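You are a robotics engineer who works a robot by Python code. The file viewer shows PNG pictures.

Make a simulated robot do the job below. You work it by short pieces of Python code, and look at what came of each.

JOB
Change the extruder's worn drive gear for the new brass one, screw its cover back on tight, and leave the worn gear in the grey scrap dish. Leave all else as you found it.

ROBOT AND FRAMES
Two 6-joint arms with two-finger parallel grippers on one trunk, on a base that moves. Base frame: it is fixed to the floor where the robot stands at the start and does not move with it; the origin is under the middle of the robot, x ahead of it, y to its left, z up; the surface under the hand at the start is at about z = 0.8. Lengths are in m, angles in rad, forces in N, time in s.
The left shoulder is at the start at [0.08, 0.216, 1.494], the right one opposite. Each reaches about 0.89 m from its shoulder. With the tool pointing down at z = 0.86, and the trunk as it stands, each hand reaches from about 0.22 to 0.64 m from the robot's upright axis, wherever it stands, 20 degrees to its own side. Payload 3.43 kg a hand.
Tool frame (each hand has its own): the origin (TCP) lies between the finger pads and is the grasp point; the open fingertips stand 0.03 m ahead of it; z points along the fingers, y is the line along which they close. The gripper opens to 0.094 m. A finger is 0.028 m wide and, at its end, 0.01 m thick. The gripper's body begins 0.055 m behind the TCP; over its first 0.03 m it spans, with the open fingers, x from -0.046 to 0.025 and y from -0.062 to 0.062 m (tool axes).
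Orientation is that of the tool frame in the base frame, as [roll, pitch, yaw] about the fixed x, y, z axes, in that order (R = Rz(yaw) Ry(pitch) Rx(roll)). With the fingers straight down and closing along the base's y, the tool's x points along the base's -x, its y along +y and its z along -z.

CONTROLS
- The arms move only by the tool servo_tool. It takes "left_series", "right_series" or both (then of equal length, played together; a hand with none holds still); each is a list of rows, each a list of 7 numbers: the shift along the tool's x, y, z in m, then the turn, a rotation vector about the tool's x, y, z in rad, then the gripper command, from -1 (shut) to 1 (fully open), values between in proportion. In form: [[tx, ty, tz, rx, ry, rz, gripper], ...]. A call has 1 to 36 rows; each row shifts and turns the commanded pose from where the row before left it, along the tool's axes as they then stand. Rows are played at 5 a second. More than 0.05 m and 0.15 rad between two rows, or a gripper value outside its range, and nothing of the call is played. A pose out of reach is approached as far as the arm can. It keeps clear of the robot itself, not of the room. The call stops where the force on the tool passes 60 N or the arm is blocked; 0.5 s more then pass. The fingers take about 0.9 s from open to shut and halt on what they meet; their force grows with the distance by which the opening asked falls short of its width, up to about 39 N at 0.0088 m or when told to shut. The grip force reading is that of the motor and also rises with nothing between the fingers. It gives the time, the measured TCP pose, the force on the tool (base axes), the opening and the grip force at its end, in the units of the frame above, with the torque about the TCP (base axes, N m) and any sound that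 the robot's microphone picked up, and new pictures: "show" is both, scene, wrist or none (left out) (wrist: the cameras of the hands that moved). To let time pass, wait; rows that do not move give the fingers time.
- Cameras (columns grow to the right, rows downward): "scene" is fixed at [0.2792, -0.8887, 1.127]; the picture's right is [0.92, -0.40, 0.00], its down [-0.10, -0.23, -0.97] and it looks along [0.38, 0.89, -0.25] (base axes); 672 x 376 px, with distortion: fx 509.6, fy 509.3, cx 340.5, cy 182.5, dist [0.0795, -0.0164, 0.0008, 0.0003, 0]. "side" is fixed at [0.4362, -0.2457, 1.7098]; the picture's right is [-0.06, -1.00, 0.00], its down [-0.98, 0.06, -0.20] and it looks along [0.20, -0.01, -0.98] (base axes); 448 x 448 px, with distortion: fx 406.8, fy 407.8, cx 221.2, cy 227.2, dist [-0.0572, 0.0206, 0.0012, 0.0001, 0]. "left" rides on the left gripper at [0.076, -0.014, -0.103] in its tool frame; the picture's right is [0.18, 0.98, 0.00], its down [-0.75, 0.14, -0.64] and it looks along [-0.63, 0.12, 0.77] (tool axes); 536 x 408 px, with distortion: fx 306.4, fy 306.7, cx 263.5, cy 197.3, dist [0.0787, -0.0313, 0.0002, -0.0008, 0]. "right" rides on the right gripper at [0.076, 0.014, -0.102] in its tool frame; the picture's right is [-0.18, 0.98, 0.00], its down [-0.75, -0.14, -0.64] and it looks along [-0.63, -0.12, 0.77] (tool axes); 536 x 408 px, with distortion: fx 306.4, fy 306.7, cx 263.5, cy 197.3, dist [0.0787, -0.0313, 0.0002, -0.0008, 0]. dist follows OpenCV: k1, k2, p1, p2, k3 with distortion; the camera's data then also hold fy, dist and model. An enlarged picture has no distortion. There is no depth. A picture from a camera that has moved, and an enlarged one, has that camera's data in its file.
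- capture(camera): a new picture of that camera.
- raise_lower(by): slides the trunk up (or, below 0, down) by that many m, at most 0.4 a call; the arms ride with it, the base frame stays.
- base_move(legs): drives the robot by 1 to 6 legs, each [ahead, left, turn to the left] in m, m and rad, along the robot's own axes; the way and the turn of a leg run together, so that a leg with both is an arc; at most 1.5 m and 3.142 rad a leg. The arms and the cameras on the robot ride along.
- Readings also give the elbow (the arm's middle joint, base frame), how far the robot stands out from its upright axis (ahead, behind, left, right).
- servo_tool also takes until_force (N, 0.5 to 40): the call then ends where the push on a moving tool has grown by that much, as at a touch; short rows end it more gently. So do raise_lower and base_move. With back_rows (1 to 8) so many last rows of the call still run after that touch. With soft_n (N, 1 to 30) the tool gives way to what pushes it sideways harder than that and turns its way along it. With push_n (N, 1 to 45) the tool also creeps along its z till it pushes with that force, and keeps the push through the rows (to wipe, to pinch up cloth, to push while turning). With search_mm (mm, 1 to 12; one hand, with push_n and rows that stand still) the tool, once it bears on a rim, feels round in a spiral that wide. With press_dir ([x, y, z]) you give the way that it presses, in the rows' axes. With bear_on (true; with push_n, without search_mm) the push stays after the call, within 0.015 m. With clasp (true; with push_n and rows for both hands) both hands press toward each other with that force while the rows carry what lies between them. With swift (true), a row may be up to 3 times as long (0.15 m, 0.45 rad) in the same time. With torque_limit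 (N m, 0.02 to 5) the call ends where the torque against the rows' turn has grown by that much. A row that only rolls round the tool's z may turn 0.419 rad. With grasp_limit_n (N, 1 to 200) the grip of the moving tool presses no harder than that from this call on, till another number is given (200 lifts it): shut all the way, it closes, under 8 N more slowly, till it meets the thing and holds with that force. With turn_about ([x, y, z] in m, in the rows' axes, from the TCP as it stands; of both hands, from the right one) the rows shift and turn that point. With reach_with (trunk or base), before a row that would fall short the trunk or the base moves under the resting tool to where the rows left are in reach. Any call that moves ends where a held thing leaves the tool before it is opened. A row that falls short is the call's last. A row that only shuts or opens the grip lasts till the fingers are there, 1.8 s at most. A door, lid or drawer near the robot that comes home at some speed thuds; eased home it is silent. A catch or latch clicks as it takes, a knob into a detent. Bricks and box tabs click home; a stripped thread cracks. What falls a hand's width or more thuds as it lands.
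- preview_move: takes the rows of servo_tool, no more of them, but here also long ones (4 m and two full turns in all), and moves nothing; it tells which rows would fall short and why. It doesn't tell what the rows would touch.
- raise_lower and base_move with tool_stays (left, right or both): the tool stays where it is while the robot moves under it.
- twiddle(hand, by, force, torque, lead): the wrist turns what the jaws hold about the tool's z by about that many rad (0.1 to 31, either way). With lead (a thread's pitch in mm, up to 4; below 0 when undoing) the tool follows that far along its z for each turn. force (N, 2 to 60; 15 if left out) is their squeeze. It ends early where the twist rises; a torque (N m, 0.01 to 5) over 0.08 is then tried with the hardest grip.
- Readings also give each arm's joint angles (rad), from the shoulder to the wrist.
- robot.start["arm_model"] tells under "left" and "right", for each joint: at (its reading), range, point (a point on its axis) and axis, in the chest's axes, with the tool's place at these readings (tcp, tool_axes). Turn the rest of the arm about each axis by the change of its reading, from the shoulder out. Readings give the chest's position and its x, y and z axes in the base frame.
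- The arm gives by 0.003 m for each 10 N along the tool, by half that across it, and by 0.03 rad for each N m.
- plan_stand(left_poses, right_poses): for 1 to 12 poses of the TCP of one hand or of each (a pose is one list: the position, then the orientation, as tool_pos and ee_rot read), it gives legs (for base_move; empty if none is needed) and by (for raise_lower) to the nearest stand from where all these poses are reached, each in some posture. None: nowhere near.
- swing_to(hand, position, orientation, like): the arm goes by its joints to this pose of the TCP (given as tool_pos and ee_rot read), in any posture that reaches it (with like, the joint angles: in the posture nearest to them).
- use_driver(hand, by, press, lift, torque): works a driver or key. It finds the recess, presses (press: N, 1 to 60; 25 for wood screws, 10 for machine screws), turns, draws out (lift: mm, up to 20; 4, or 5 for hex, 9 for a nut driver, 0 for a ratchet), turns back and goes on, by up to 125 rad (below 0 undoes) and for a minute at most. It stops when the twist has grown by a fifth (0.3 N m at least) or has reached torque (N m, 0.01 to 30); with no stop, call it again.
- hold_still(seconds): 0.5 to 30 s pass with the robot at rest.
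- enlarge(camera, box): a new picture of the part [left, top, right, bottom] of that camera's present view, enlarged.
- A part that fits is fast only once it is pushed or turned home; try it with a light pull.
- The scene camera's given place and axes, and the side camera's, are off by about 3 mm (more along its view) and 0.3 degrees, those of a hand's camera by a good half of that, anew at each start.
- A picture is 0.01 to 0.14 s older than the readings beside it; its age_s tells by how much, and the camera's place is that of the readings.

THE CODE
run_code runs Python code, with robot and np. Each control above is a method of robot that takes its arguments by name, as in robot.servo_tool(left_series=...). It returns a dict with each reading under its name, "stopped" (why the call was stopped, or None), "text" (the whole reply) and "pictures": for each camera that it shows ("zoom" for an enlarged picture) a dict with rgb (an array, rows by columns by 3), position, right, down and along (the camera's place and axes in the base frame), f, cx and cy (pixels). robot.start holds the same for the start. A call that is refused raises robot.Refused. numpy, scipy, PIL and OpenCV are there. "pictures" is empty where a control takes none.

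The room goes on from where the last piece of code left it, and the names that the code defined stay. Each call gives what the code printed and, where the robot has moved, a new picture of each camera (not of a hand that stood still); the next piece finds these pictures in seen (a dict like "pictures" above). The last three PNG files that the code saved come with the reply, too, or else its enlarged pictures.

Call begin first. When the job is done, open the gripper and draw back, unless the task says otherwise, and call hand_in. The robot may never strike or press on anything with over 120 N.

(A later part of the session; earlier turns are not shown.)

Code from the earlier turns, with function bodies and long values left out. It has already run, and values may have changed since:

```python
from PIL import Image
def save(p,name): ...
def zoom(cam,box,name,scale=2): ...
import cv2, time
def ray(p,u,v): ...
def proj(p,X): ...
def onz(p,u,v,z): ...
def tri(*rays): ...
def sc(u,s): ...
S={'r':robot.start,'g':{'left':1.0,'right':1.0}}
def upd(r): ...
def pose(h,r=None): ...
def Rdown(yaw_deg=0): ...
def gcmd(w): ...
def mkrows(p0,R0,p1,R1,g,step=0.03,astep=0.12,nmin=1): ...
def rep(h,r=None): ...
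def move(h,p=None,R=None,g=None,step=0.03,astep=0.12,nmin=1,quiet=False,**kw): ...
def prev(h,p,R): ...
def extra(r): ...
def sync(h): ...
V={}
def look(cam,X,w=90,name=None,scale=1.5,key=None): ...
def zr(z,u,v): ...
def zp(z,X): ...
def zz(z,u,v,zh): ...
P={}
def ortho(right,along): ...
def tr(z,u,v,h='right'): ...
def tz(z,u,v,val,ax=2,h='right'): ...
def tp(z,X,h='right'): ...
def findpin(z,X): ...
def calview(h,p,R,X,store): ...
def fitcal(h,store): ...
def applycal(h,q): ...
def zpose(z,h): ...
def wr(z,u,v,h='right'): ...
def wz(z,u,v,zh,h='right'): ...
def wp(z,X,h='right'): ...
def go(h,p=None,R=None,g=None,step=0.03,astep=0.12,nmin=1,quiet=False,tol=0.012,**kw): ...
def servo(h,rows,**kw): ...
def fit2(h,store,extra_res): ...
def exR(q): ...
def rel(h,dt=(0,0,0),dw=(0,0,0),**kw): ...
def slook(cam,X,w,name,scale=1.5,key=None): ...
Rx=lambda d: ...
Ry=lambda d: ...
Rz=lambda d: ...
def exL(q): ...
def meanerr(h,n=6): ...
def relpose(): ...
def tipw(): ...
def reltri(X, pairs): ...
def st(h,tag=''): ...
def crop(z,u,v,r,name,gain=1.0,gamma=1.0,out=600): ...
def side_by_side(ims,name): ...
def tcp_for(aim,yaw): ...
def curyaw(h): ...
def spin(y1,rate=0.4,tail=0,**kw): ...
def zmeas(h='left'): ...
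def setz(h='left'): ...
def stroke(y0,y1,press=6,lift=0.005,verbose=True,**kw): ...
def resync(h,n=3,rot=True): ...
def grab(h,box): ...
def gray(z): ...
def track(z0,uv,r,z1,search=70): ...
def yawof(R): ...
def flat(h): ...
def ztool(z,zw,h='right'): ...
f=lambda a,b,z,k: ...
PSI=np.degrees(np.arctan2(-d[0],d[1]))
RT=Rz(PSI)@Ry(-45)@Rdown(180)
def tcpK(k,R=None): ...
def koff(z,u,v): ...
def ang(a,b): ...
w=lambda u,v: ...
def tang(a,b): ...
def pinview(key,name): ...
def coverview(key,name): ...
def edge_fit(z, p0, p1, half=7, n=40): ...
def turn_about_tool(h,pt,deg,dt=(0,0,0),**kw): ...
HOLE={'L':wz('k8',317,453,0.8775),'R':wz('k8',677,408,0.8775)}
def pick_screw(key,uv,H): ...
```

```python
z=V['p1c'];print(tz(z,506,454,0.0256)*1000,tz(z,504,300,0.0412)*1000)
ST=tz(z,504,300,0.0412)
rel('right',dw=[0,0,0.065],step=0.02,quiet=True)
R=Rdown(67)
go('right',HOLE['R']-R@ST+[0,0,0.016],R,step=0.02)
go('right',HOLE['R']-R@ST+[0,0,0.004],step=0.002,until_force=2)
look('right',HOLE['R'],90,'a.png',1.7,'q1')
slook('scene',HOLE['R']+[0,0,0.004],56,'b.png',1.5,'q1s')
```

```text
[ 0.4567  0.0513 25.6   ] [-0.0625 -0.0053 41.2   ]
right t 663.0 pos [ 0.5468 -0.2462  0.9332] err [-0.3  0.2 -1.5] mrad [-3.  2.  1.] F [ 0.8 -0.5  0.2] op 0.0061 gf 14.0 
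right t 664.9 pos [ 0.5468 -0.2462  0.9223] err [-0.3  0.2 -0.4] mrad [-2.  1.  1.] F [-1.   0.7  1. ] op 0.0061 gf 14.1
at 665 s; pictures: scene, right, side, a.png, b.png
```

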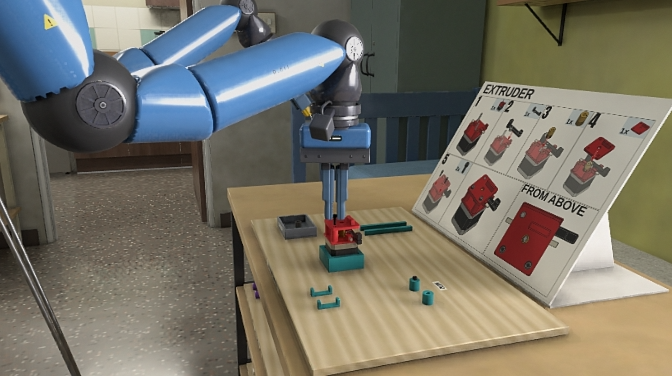

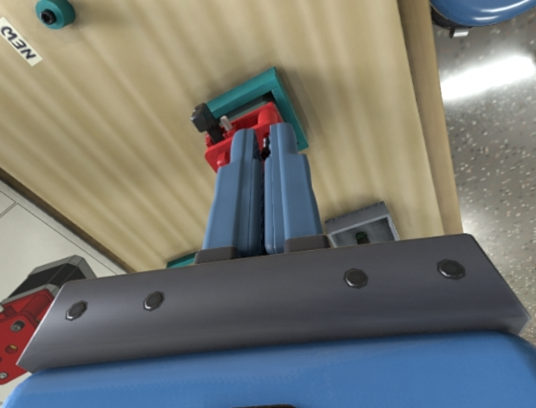

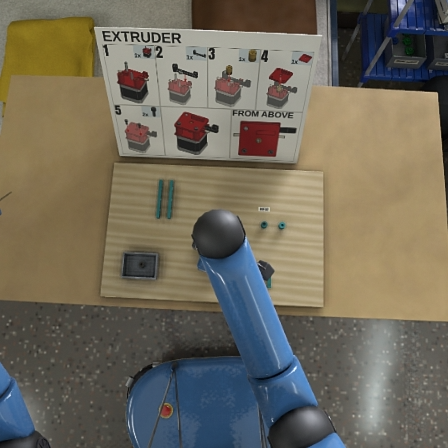

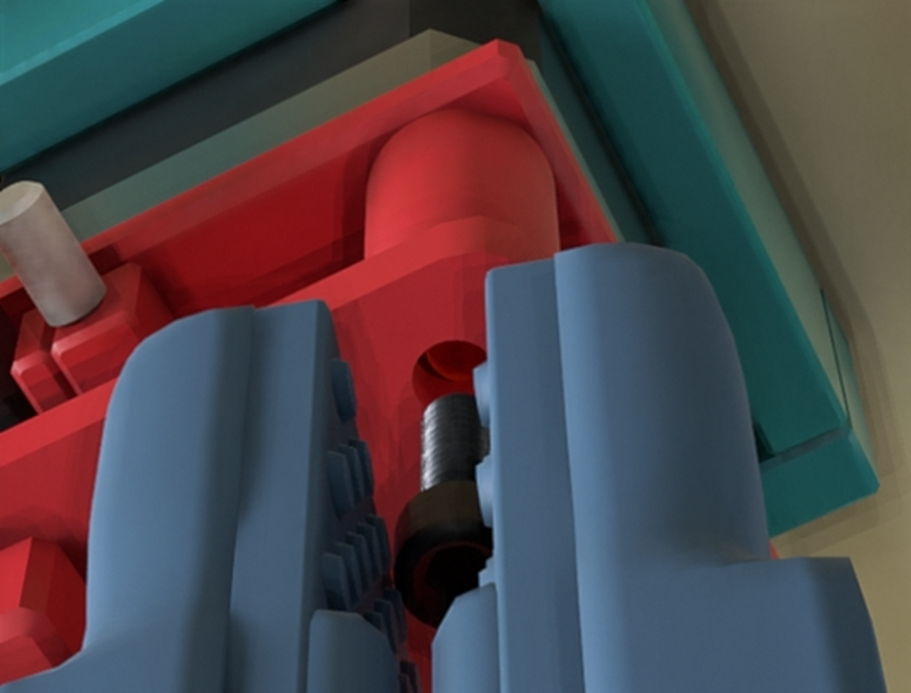

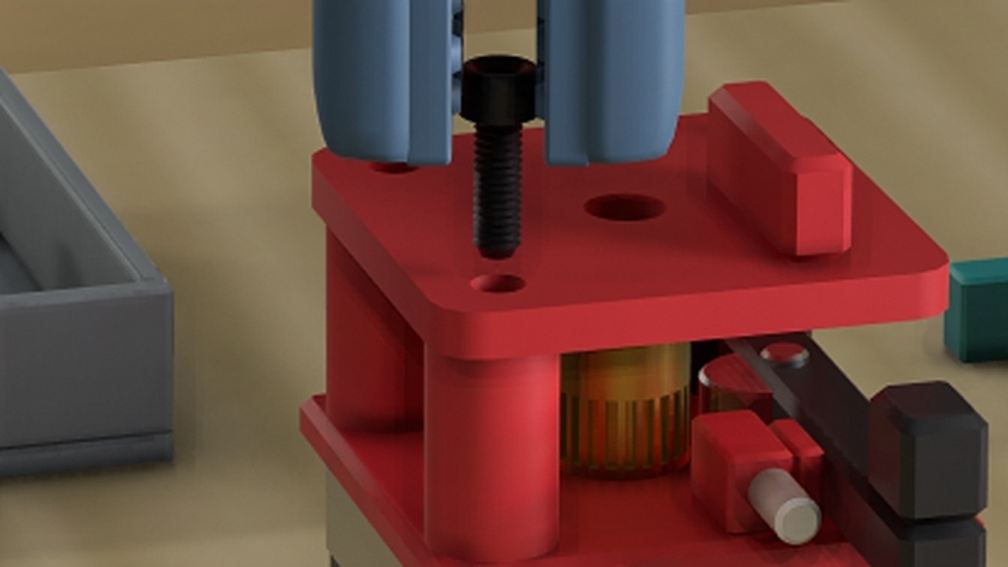

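```python
off,res=reltri(HOLE['R'],[(wr('q1',455,377),wr('q1',454,420)),(zr('q1s',497,283),zr('q1s',498,254))]);print(off*1000,res*1000)
if np.hypot(*off[:2])>0.0004: rel('right',dw=[-off[0]*0.8,-off[1]*0.8,0],nmin=2)
rel('right',dw=[0,0,-0.0135],step=0.0005,until_force=2)
look('right',HOLE['R'],90,'a.png',1.7,'q2')
slook('scene',HOLE['R']+[0,0,0.004],56,'b.png',1.5,'q2s')
```

```text
[0.7103 1.172  1.9993] [0.1192 0.1192]
right t 665.5 pos [ 0.5478 -0.2481  0.9218] err [ 1.3 -0.8 -0.9] mrad [-2.  1.  1.] F [ 0.5  0.2 -0.1] op 0.0061 gf 13.5 
right t 670.6 pos [ 0.5458 -0.2473  0.9101] err [-0.7  0.   0.9] mrad [-2.  1.  1.] F [-0.4  0.5 -0.4] op 0.0061 gf 14.6 stopped in row 23 (right hand): the force on the tool changed by as much as was asked; the commanded pose now lies on the row's line, as far along as the tool got
at 671 s; pictures: scene, right, side, a.png, b.png
```

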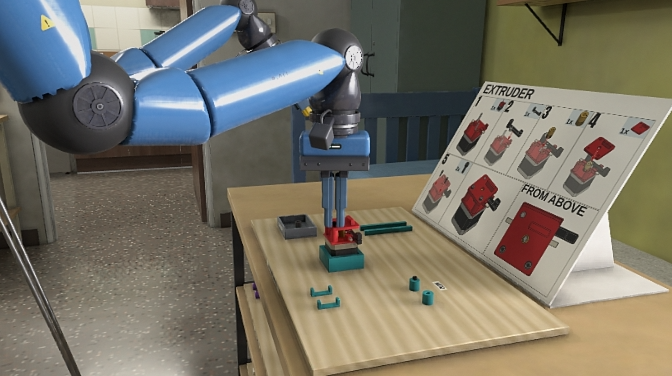

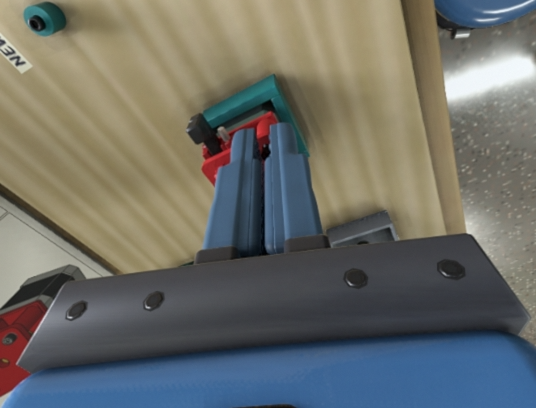

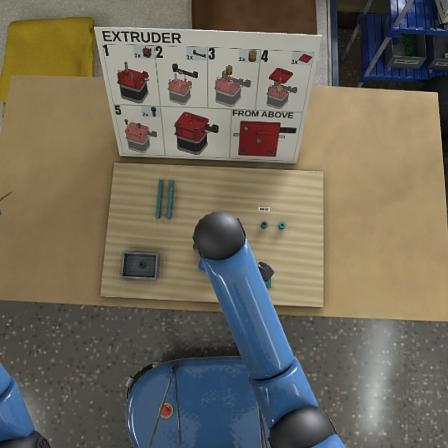

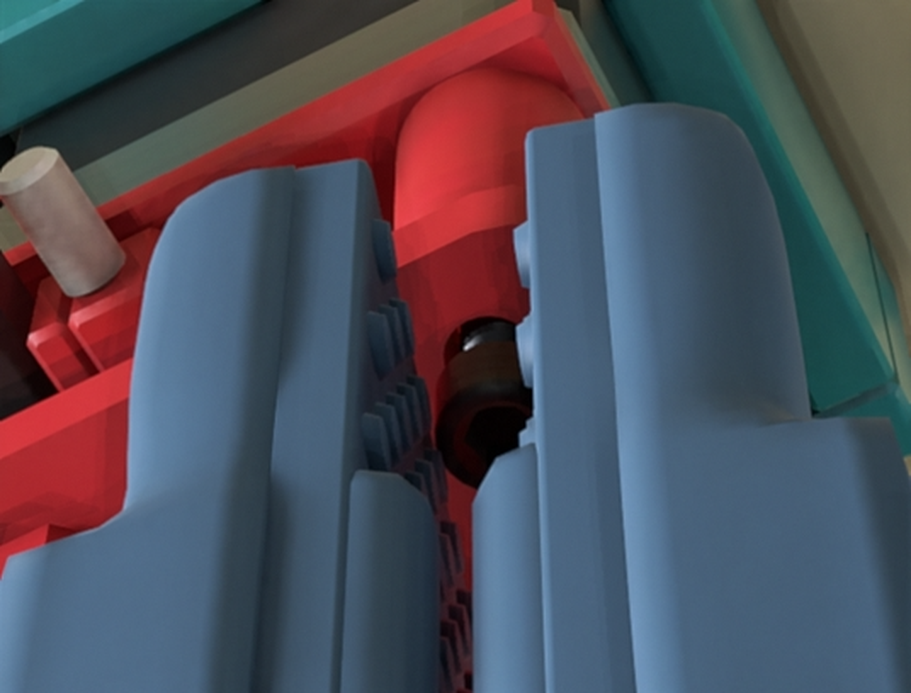

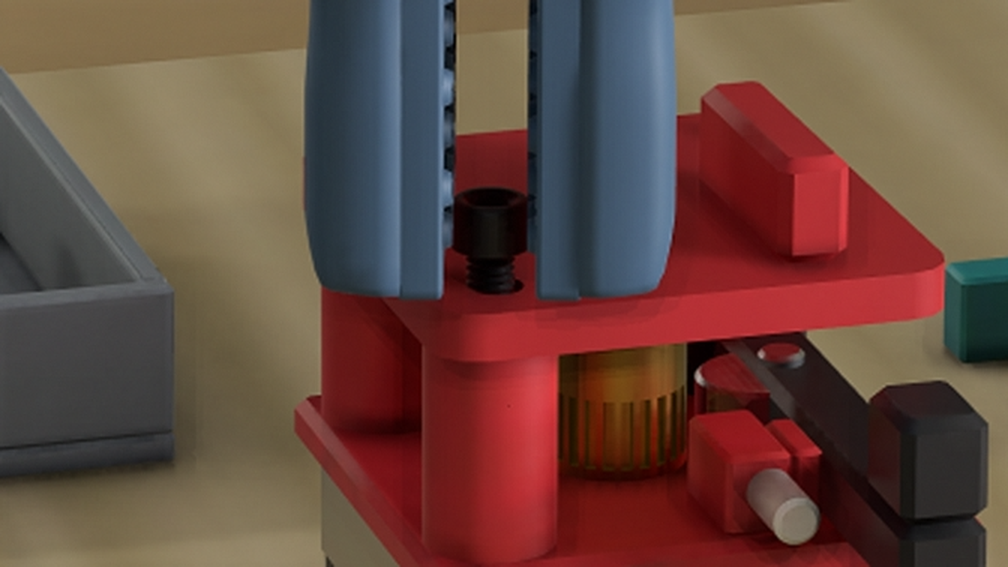

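```python
r=upd(robot.twiddle(hand='right',by=13,force=12,lead=0.7)); st('right')
flat('right');S['g']['right']=gcmd(S['r']['right_opening'])
rel('right',dw=[0,0,0.018],step=0.003)
look('right',HOLE['R'],90,'a.png',1.7,'q3')
slook('scene',HOLE['R']+[0,0,0.004],56,'b.png',1.5,'q3s')
```

```text
t 737.2 p [ 0.5525 -0.2373  0.9106] yaw -133.1 lean [-7.  0.] F [-2.82  2.82 -1.4 ] T [0.1  0.15 0.06] j7 2.67 op 0.0786 gf 0.1 | fingers rolled: 12.933 | strokes: 6
right t 739.1 pos [ 0.5542 -0.2386  0.9299] err [ 1.7 -1.3  1.3] mrad [-2.  1. -5.] F [0.2 0.7 0.4] op 0.0792 gf 0.1
at 739 s; pictures: scene, right, side, a.png, b.png
```

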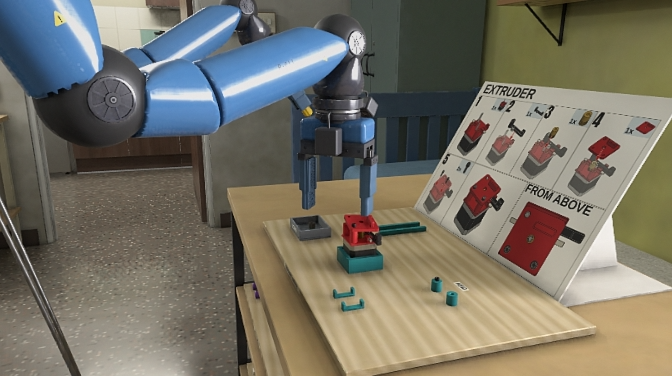

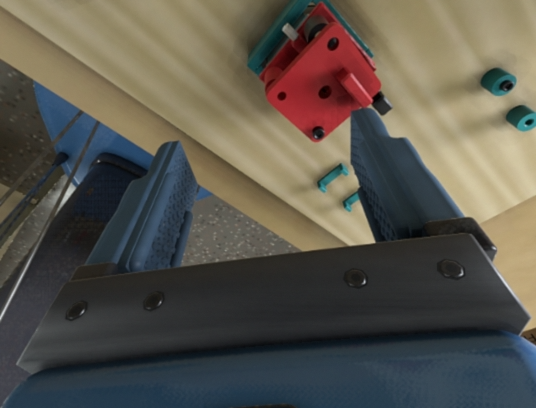

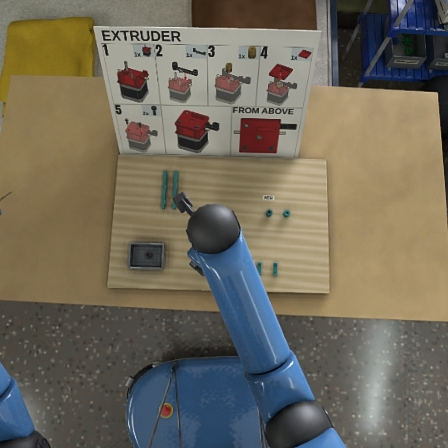

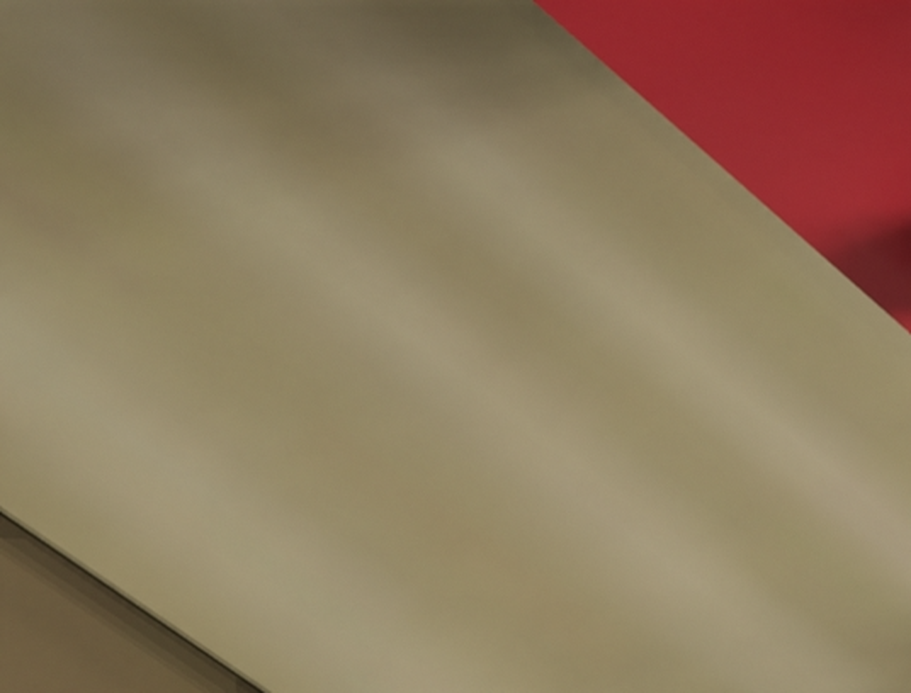

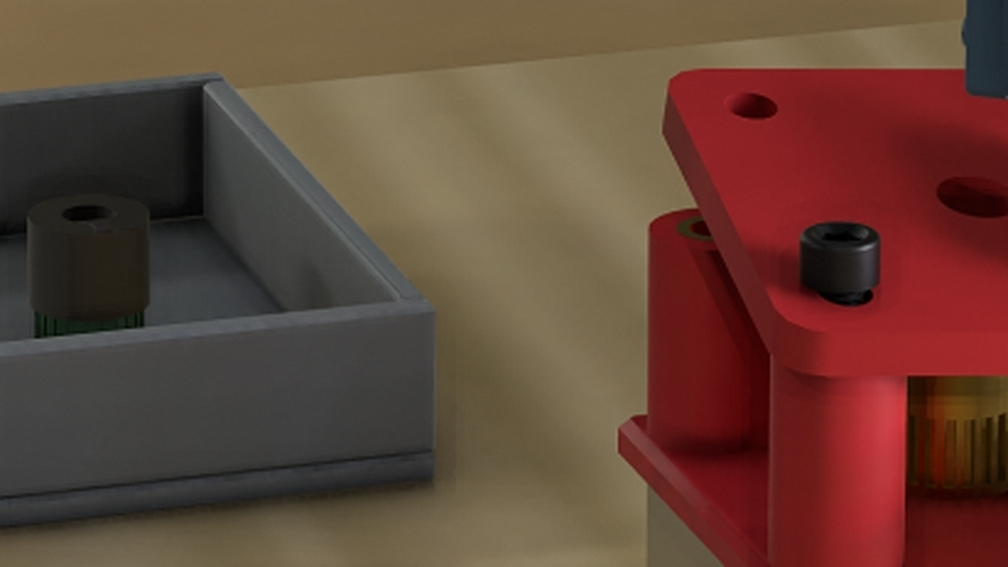

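```python
print(r['text'])
rel('right',dw=[0,0,0.02],step=0.005,quiet=True)
go('right',[0.56,-0.24,0.95],Rdown(-20),astep=0.15,quiet=True)
go('right',[0.50,-0.53,0.96],Rdown(0),quiet=True)
E2=np.array([0.588,-0.245,0.875])
slook('scene',E2,80,'a.png',1.5,'m1s')
slook('side',E2,60,'b.png',2,'m1t')
now=robot.capture(camera='side')['pictures']['side']
a=Image.fromarray(np.asarray(robot.start['pictures']['side']['rgb']).astype(np.uint8)).crop((70,10,350,330)).resize((700,800),Image.LANCZOS)
b=Image.fromarray(np.asarray(now['rgb']).astype(np.uint8)).crop((70,10,350,330)).resize((700,800),Image.LANCZOS)
side_by_side([a,b],'c.png')
```

```text
t: 737.2
left_tool_pos: [0.628, 0.169, 1.0299]
left_ee_rot: [3.14, 0.608, -3.141]
left_wrist_force: [-0.5, -0.2, -0.2]
left_mean force: [0.1, -0.08, -0.46]
left_torque: [0.0, 0.05, 0.02]
left_opening: 0.019
left_gripper_force: 38.5
left_joint angles: [0.326, 0.239, 0.0, 1.864, 0.182, -1.522, -0.279]
left_elbow: [0.2351, 0.0761, 1.0694]
right_tool_pos: [0.5525, -0.2373, 0.9106]
right_ee_rot: [-3.136, 0.005, 0.819]
right_wrist_force: [-3.4, 3.0, -1.3]
right_mean force: [-2.82, 2.82, -1.4]
right_torque: [0.1, 0.15, 0.06]
right_opening: 0.0786
right_gripper_force: 0.1
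right_joint angles: [-0.349, 0.307, 0.0, 1.492, 0.005, -1.808, 2.67]
right_elbow: [0.2572, -0.3489, 1.081]
trunk travel left (down, up): [-0.745, 0.095]
robot x, y, heading: [0.039, -0.1826, -0.002]
stands out: [0.617, 0.375, 0.398, 0.331]
chest position: [0.0394, -0.179, 1.4145]
chest axes: [[1.0, -0.0018, 0.0002], [0.0018, 1.0, -0.0005], [-0.0002, 0.0005, 1.0]]
fingers rolled: 12.933
strokes: 6
at 746 s; pictures: scene, right, side, a.png, b.png, c.png
```

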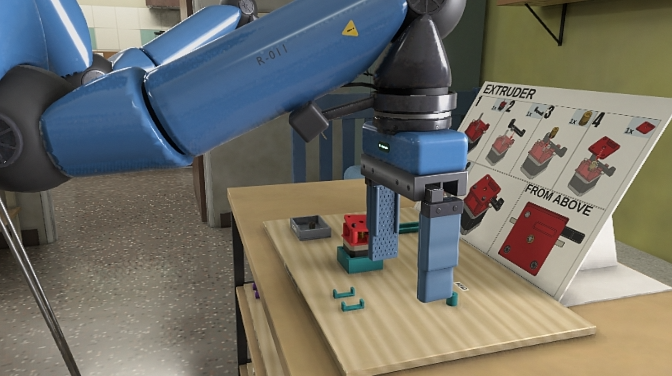

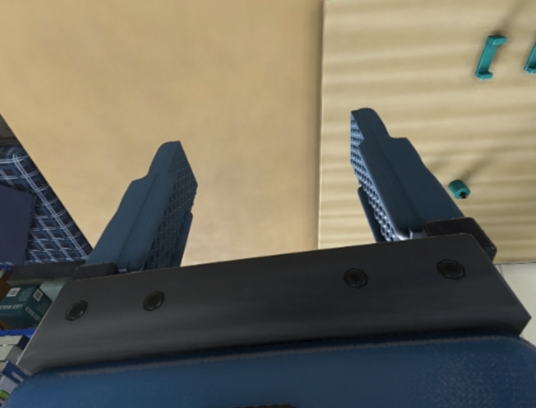

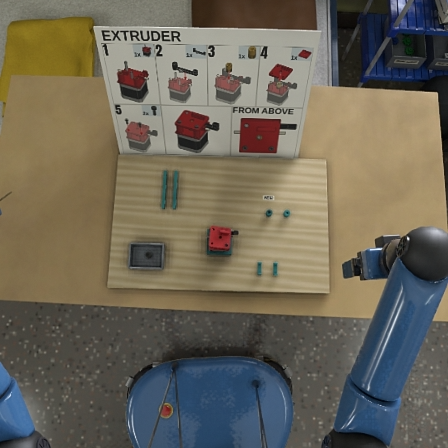

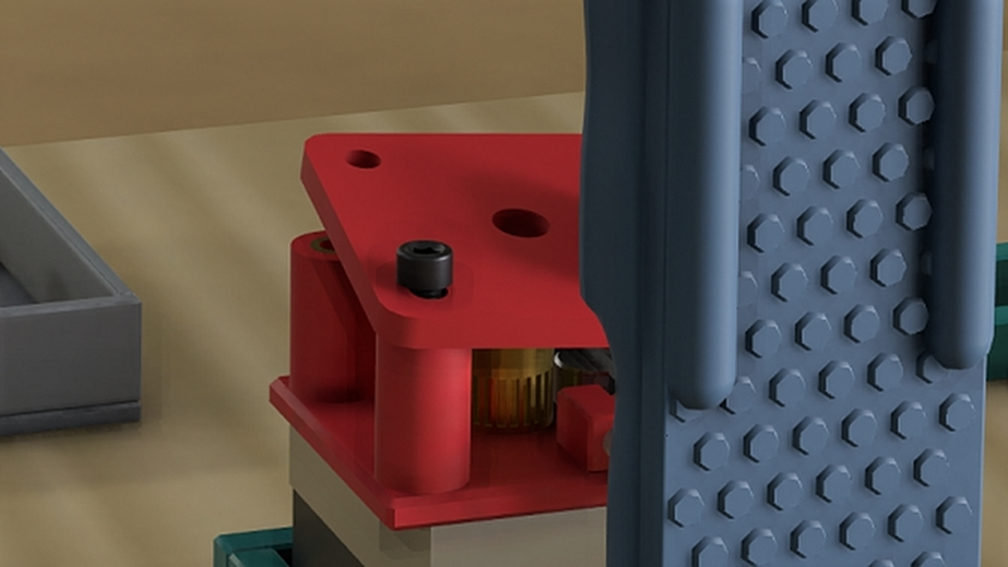

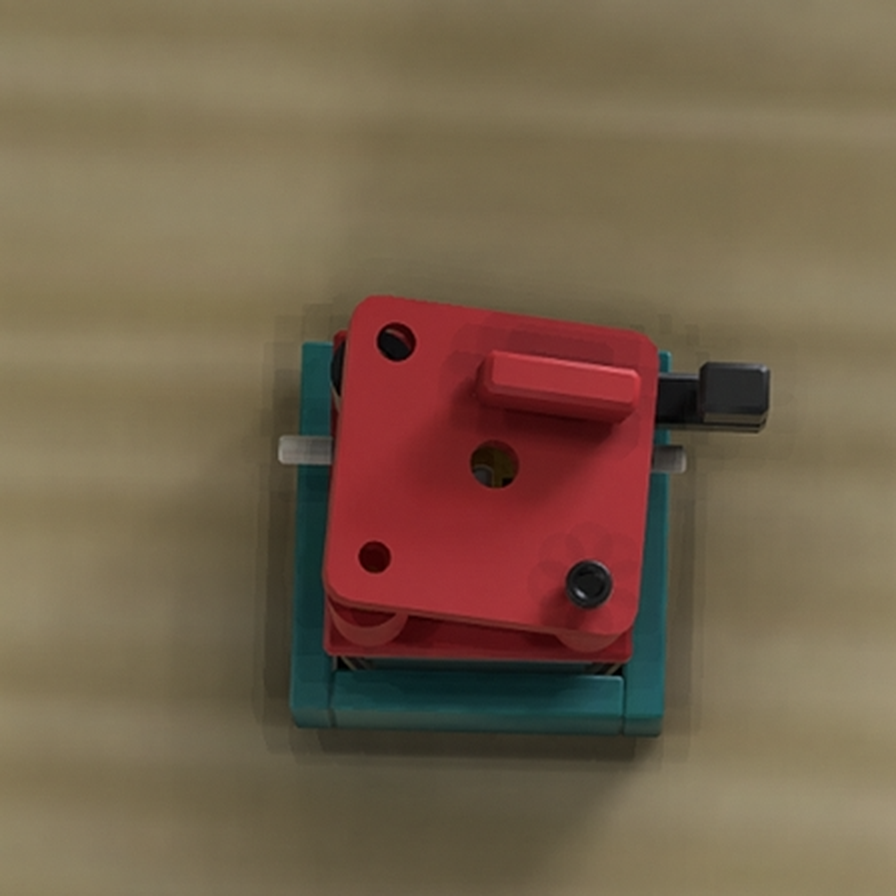

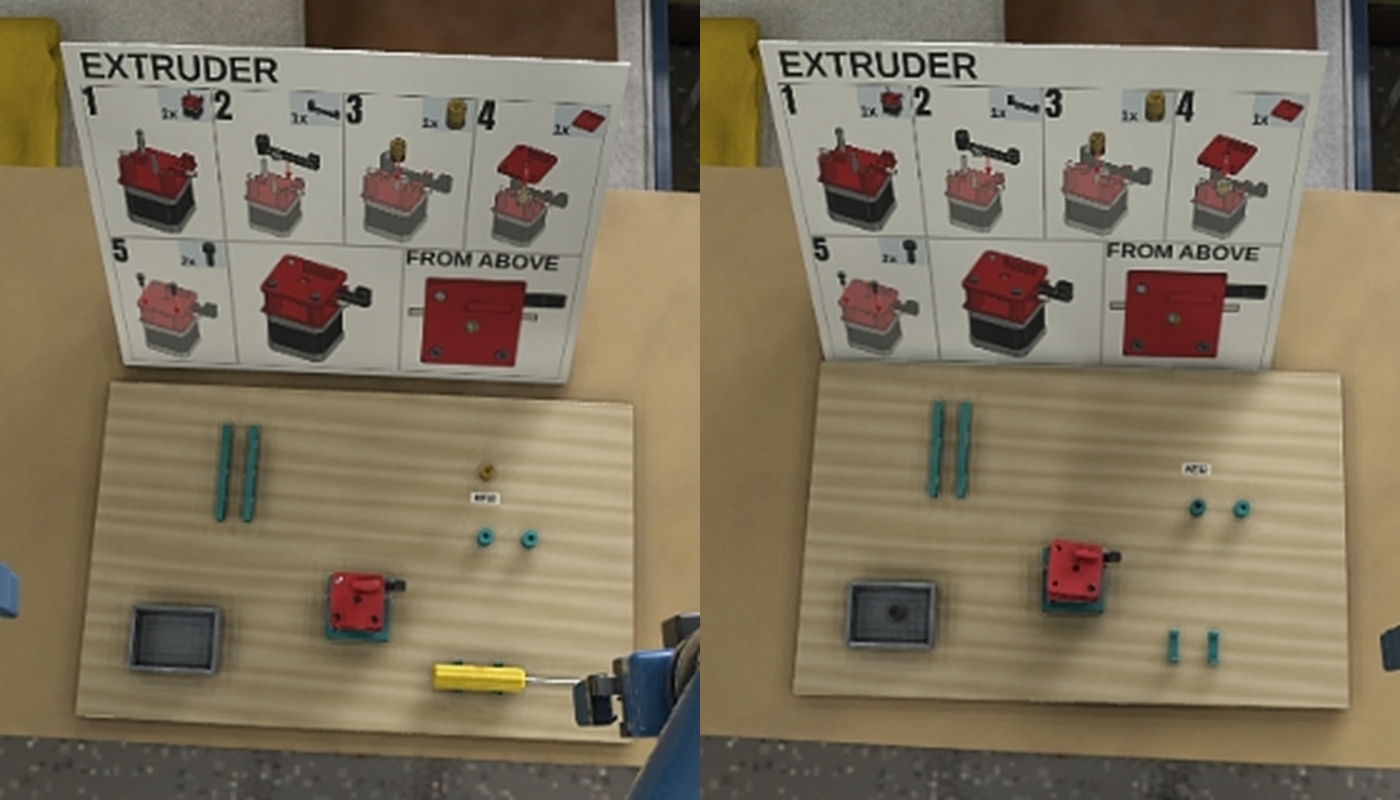

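```python
go('right',[0.585,-0.247,0.945],Rdown(-4),g=1,quiet=True)
look('right',E2,150,'a.png',1.7,'m2')
slook('scene',E2,80,'c.png',1.5,'m2s')
go('right',[0.595,-0.247,0.94],Rdown(-94),astep=0.15,quiet=True)
look('right',E2,150,'b.png',1.7,'m3')
```

```text
at 751 s; pictures: scene, right, side, a.png, c.png, b.png
```

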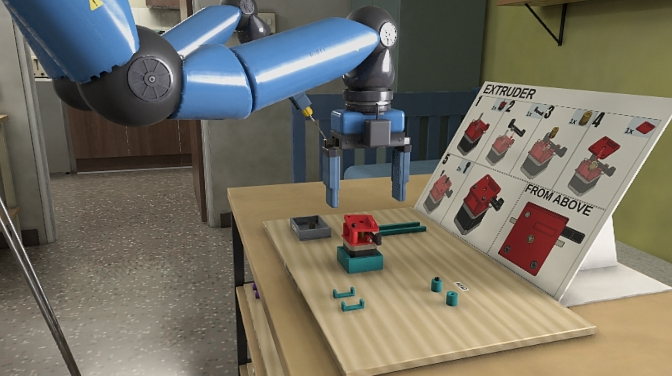

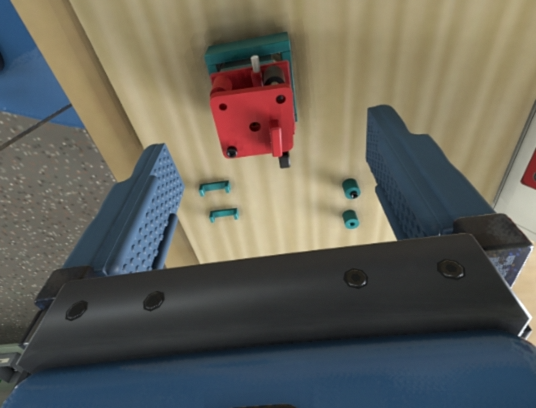

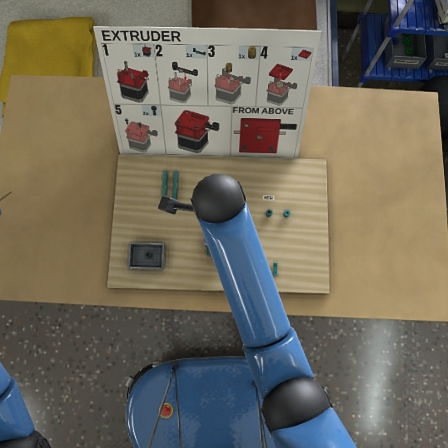

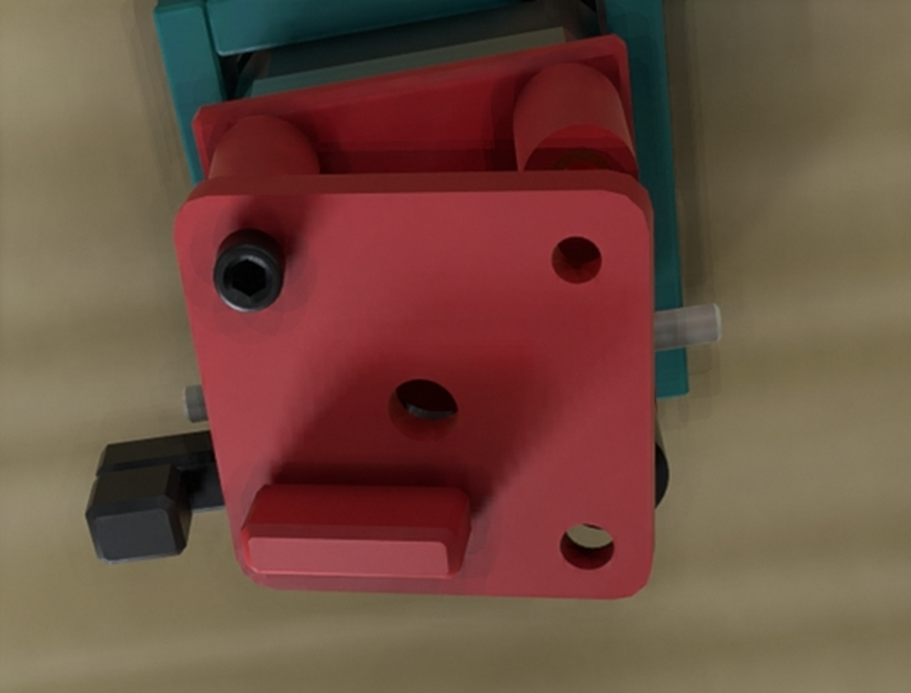

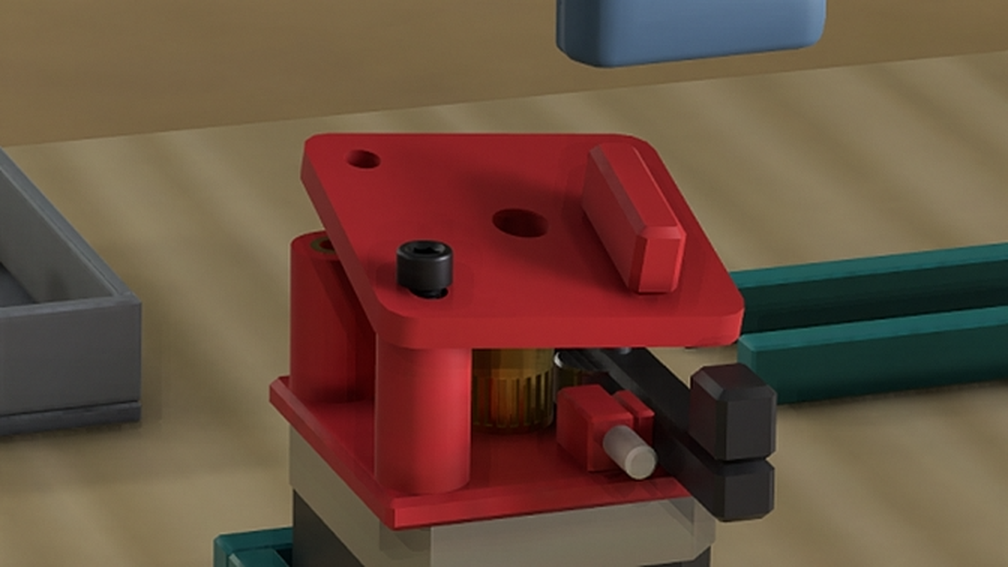

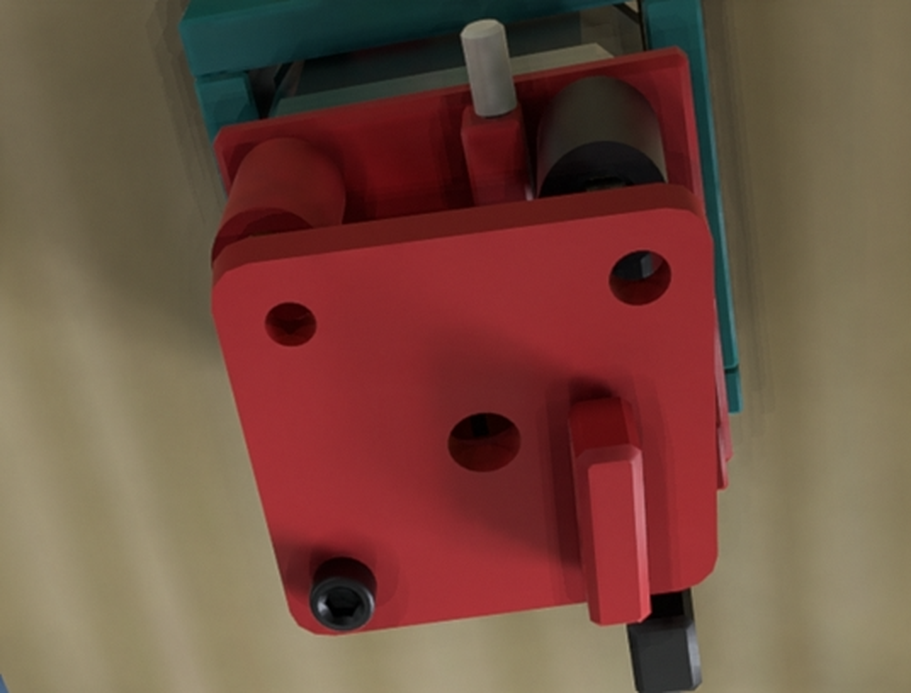

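```python
M={}
for n,a,b in [('head',(249,278),(342,602)),('hL',(577,260),(291,324)),('hC',(424,409),(485,442)),('hP',(587,547),(640,278)),('ribA',(447,560),(613,462)),('ribB',(250,556),(619,623)),('knob',(128,532),(664,660))]:
    X,res=tri(wr('m2',*a),wr('m3',*b));M[n]=X;print(n,X,np.array(res)*1000)
nrm=np.cross(M['hP']-M['hC'],M['hL']-M['hC']);nrm/=np.linalg.norm(nrm);print('normal',nrm,np.degrees(np.arccos(abs(nrm[2]))))
print('cover yaw',ang(M['hL'],M['hP']))
z=V['m2'];A,B,sd=edge_fit(z,(210,104),(605,36));print('base yaw',ang(wz(z,*A,0.853),wz(z,*B,0.853))-90,sd)
```

```text
head [ 0.5708 -0.2612  0.8835] [0.4225 0.4225]
hL [ 0.5759 -0.2324  0.8853] [0.2858 0.2858]
hC [ 0.5884 -0.2494  0.881 ] [0.2507 0.2507]
hP [ 0.6058 -0.2369  0.883 ] [0.2989 0.2989]
ribA [ 0.6001 -0.2501  0.8894] [0.2863 0.2863]
ribB [ 0.5966 -0.2689  0.886 ] [0.5707 0.5707]
knob [ 0.5987 -0.2841  0.8711] [0.6337 0.6337]
normal [ 0.0422 -0.2183  0.975 ] 12.845601738921308
cover yaw -8.69728498414677
base yaw -4.9161471991414345 0.12024892759495386
at 751 s; pictures: none, as the robot has not moved
```

```python
R=Rdown(-5)
pad=np.array([0.5975,-0.2735,0])
tc=pad+R@np.array([0,0.033,0]);tc[2]=0.93
go('right',tc+[0,0,0.01],R,g=gcmd(0.066),astep=0.15,quiet=True)
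go('right',[tc[0],tc[1],0.9115],step=0.002,until_force=2)
slook('scene',E2,80,'a.png',1.5,'m4s')
look('right',E2,190,'b.png',1.7,'m4')
```

```text
right t 756.8 pos [ 0.6012 -0.242   0.9112] err [ 0.8 -1.4 -0.3] mrad [-3. -3. -4.] F [0.9 0.  0. ] op 0.0659 gf 0.0
at 757 s; pictures: scene, right, side, a.png, b.png
```

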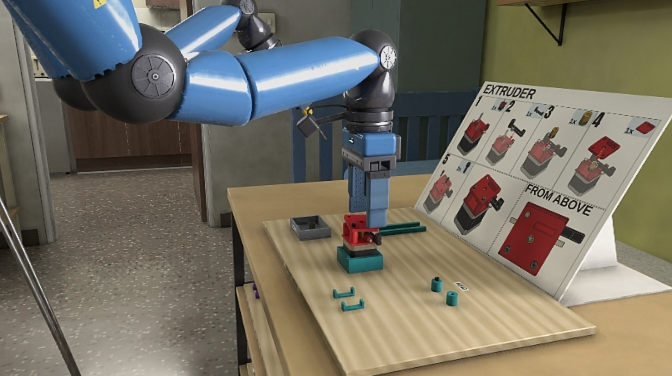

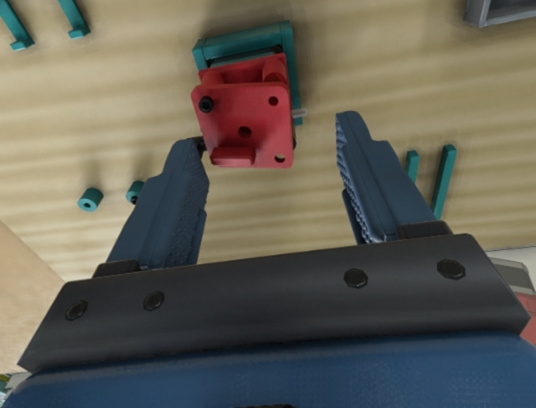

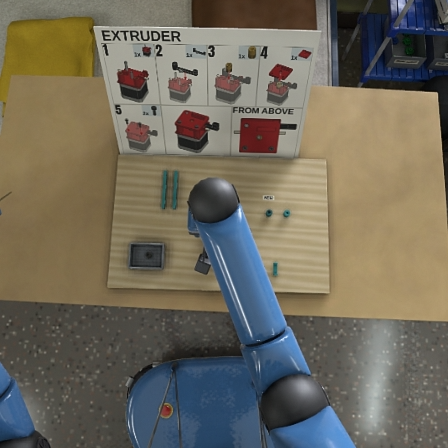

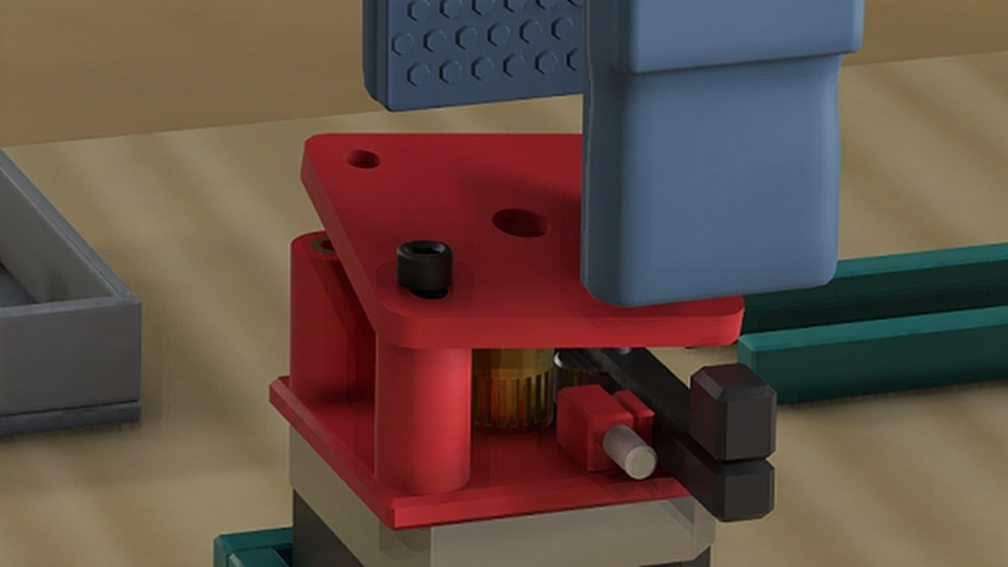

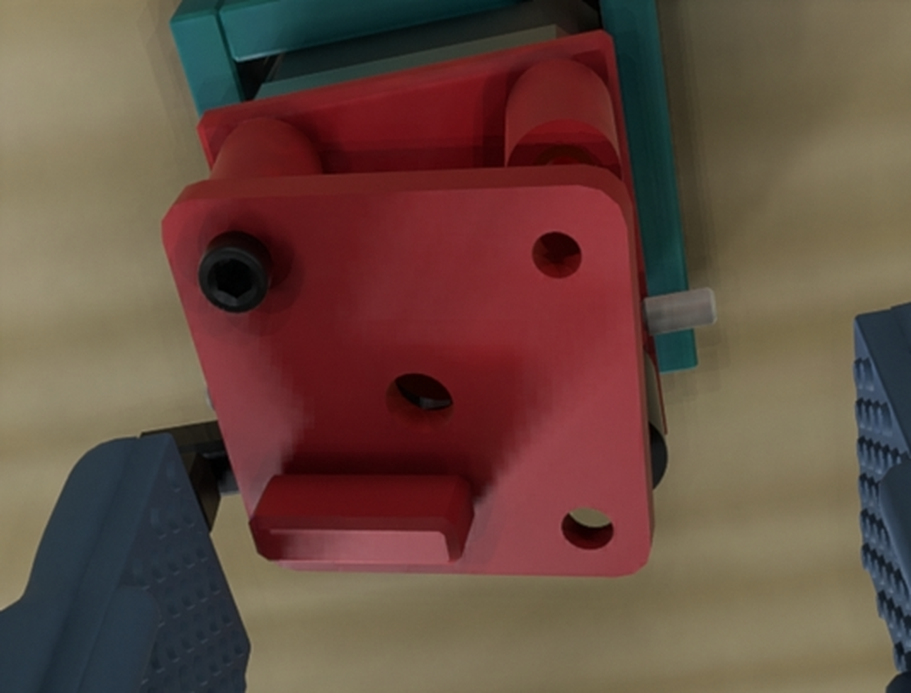

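```python
rel('right',dt=[0,0.0062,0],step=0.0005,until_force=2)
slook('scene',E2,80,'a.png',1.5,'m5s')
look('right',E2,190,'b.png',1.7,'m5')
```

```text
right t 759.7 pos [ 0.6001 -0.2344  0.911 ] err [-0.8  0.  -0.5] mrad [-3. -3. -4.] F [-0.6  0.2 -0.2] op 0.0659 gf 0.0
at 760 s; pictures: scene, right, side, a.png, b.png
```

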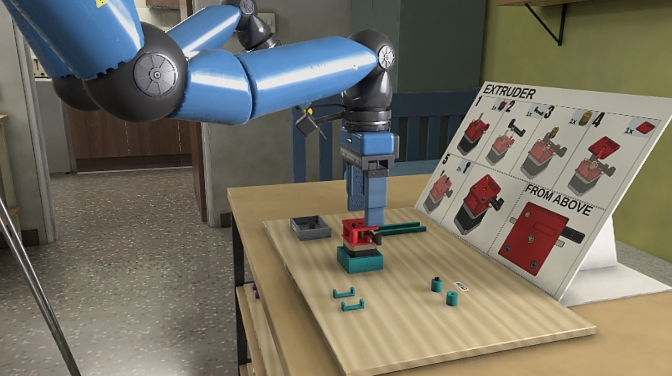

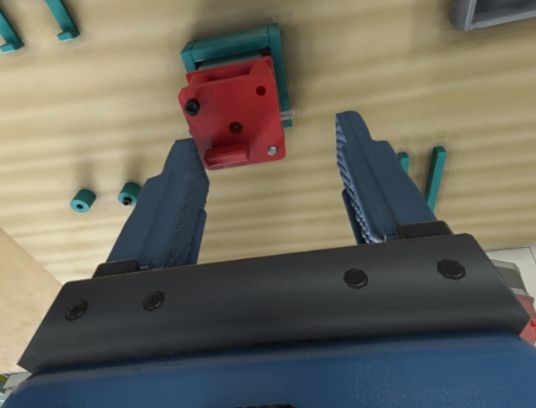

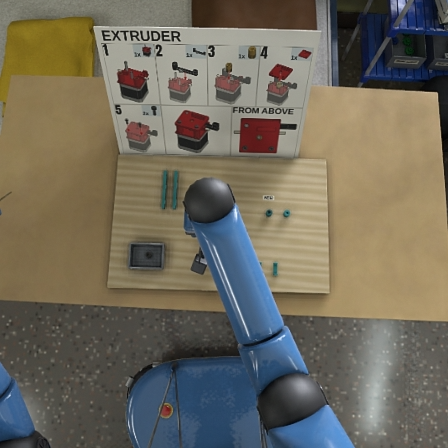

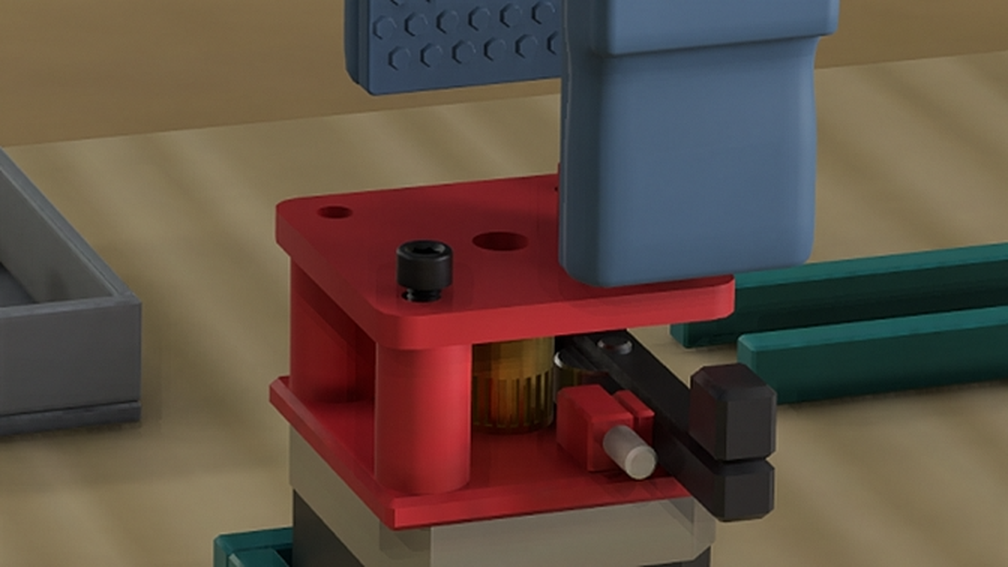

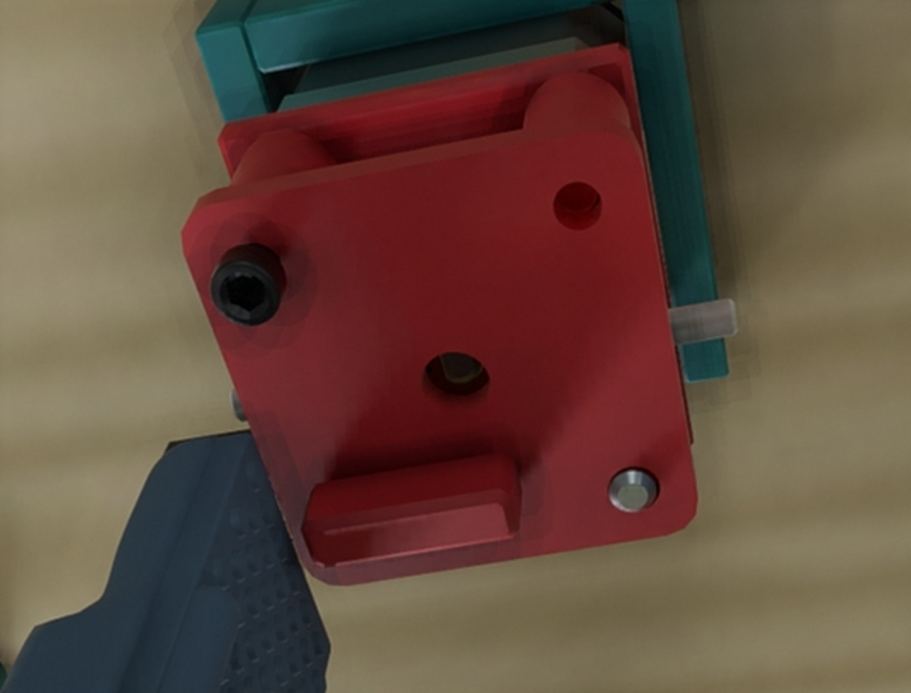

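```python
rel('right',dt=[0,-0.003,0],nmin=2,quiet=True)
rel('right',dw=[0,0,0.03],step=0.006,quiet=True)
go('right',[0.50,-0.53,0.96],Rdown(0),quiet=True)
p0=robot.start['pictures']['side']
def board_shift(show=True):
    p1=robot.capture(camera='side')['pictures']['side']
    g0=cv2.resize(gray(p0),None,fx=4,fy=4,interpolation=cv2.INTER_CUBIC);g1=cv2.resize(gray(p1),None,fx=4,fy=4,interpolation=cv2.INTER_CUBIC)
    A=[];B=[]
    for (u,v,r,zh) in [(165,199,22,0.823),(264,209,7,0.8175),(282,226,6,0.83),(101,296,7,0.8175),(124,254,7,0.835)]:
        T=g0[(v-r)*4:(v+r)*4,(u-r)*4:(u+r)*4];s=18
        W=g1[(v-r-s)*4:(v+r+s)*4,(u-r-s)*4:(u+r+s)*4]
        _,mx,_,(i,j)=cv2.minMaxLoc(cv2.matchTemplate(W,T,cv2.TM_CCOEFF_NORMED))
        a=onz(p0,u,v,zh);b=onz(p0,u+i/4-s,v+j/4-s,zh)
        if show: print((u,v),round(mx,2),(b-a)*1000)
        if mx>0.75 and (u,v)!=(282,226): A.append(a[:2]);B.append(b[:2])
    A=np.array(A);B=np.array(B);ca=A.mean(0);cb=B.mean(0);H=(A-ca).T@(B-cb)
    th=np.arctan2(H[0,1]-H[1,0],H[0,0]+H[1,1]);R2=Rz(np.degrees(th))[:2,:2]
    c=np.array([0.5595,-0.2365]);d=R2@(c-ca)+cb-c
    print('turn deg',np.degrees(th),'shift at the fixture mm',d*1000);return d,np.degrees(th)
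bd,bth=board_shift()
slook('side',E2,60,'b.png',2,'m6t')
slook('scene',E2-[0,0,0.025],120,'a.png',1.5,'m6s')
```

```text
(165, 199) 0.98 [ 21.6004 -12.0355   0.    ]
(264, 209) 0.81 [ 26.788  -12.4672   0.    ]
(282, 226) 0.98 [ 27.0083 -13.6311   0.    ]
(101, 296) 0.96 [ 18.5664 -15.4998   0.    ]
(124, 254) 0.99 [ 19.4589 -14.5004   0.    ]
turn deg 1.2233137247263661 shift at the fixture mm [ 23.9014 -14.4102]
at 765 s; pictures: scene, right, side, b.png, a.png
```

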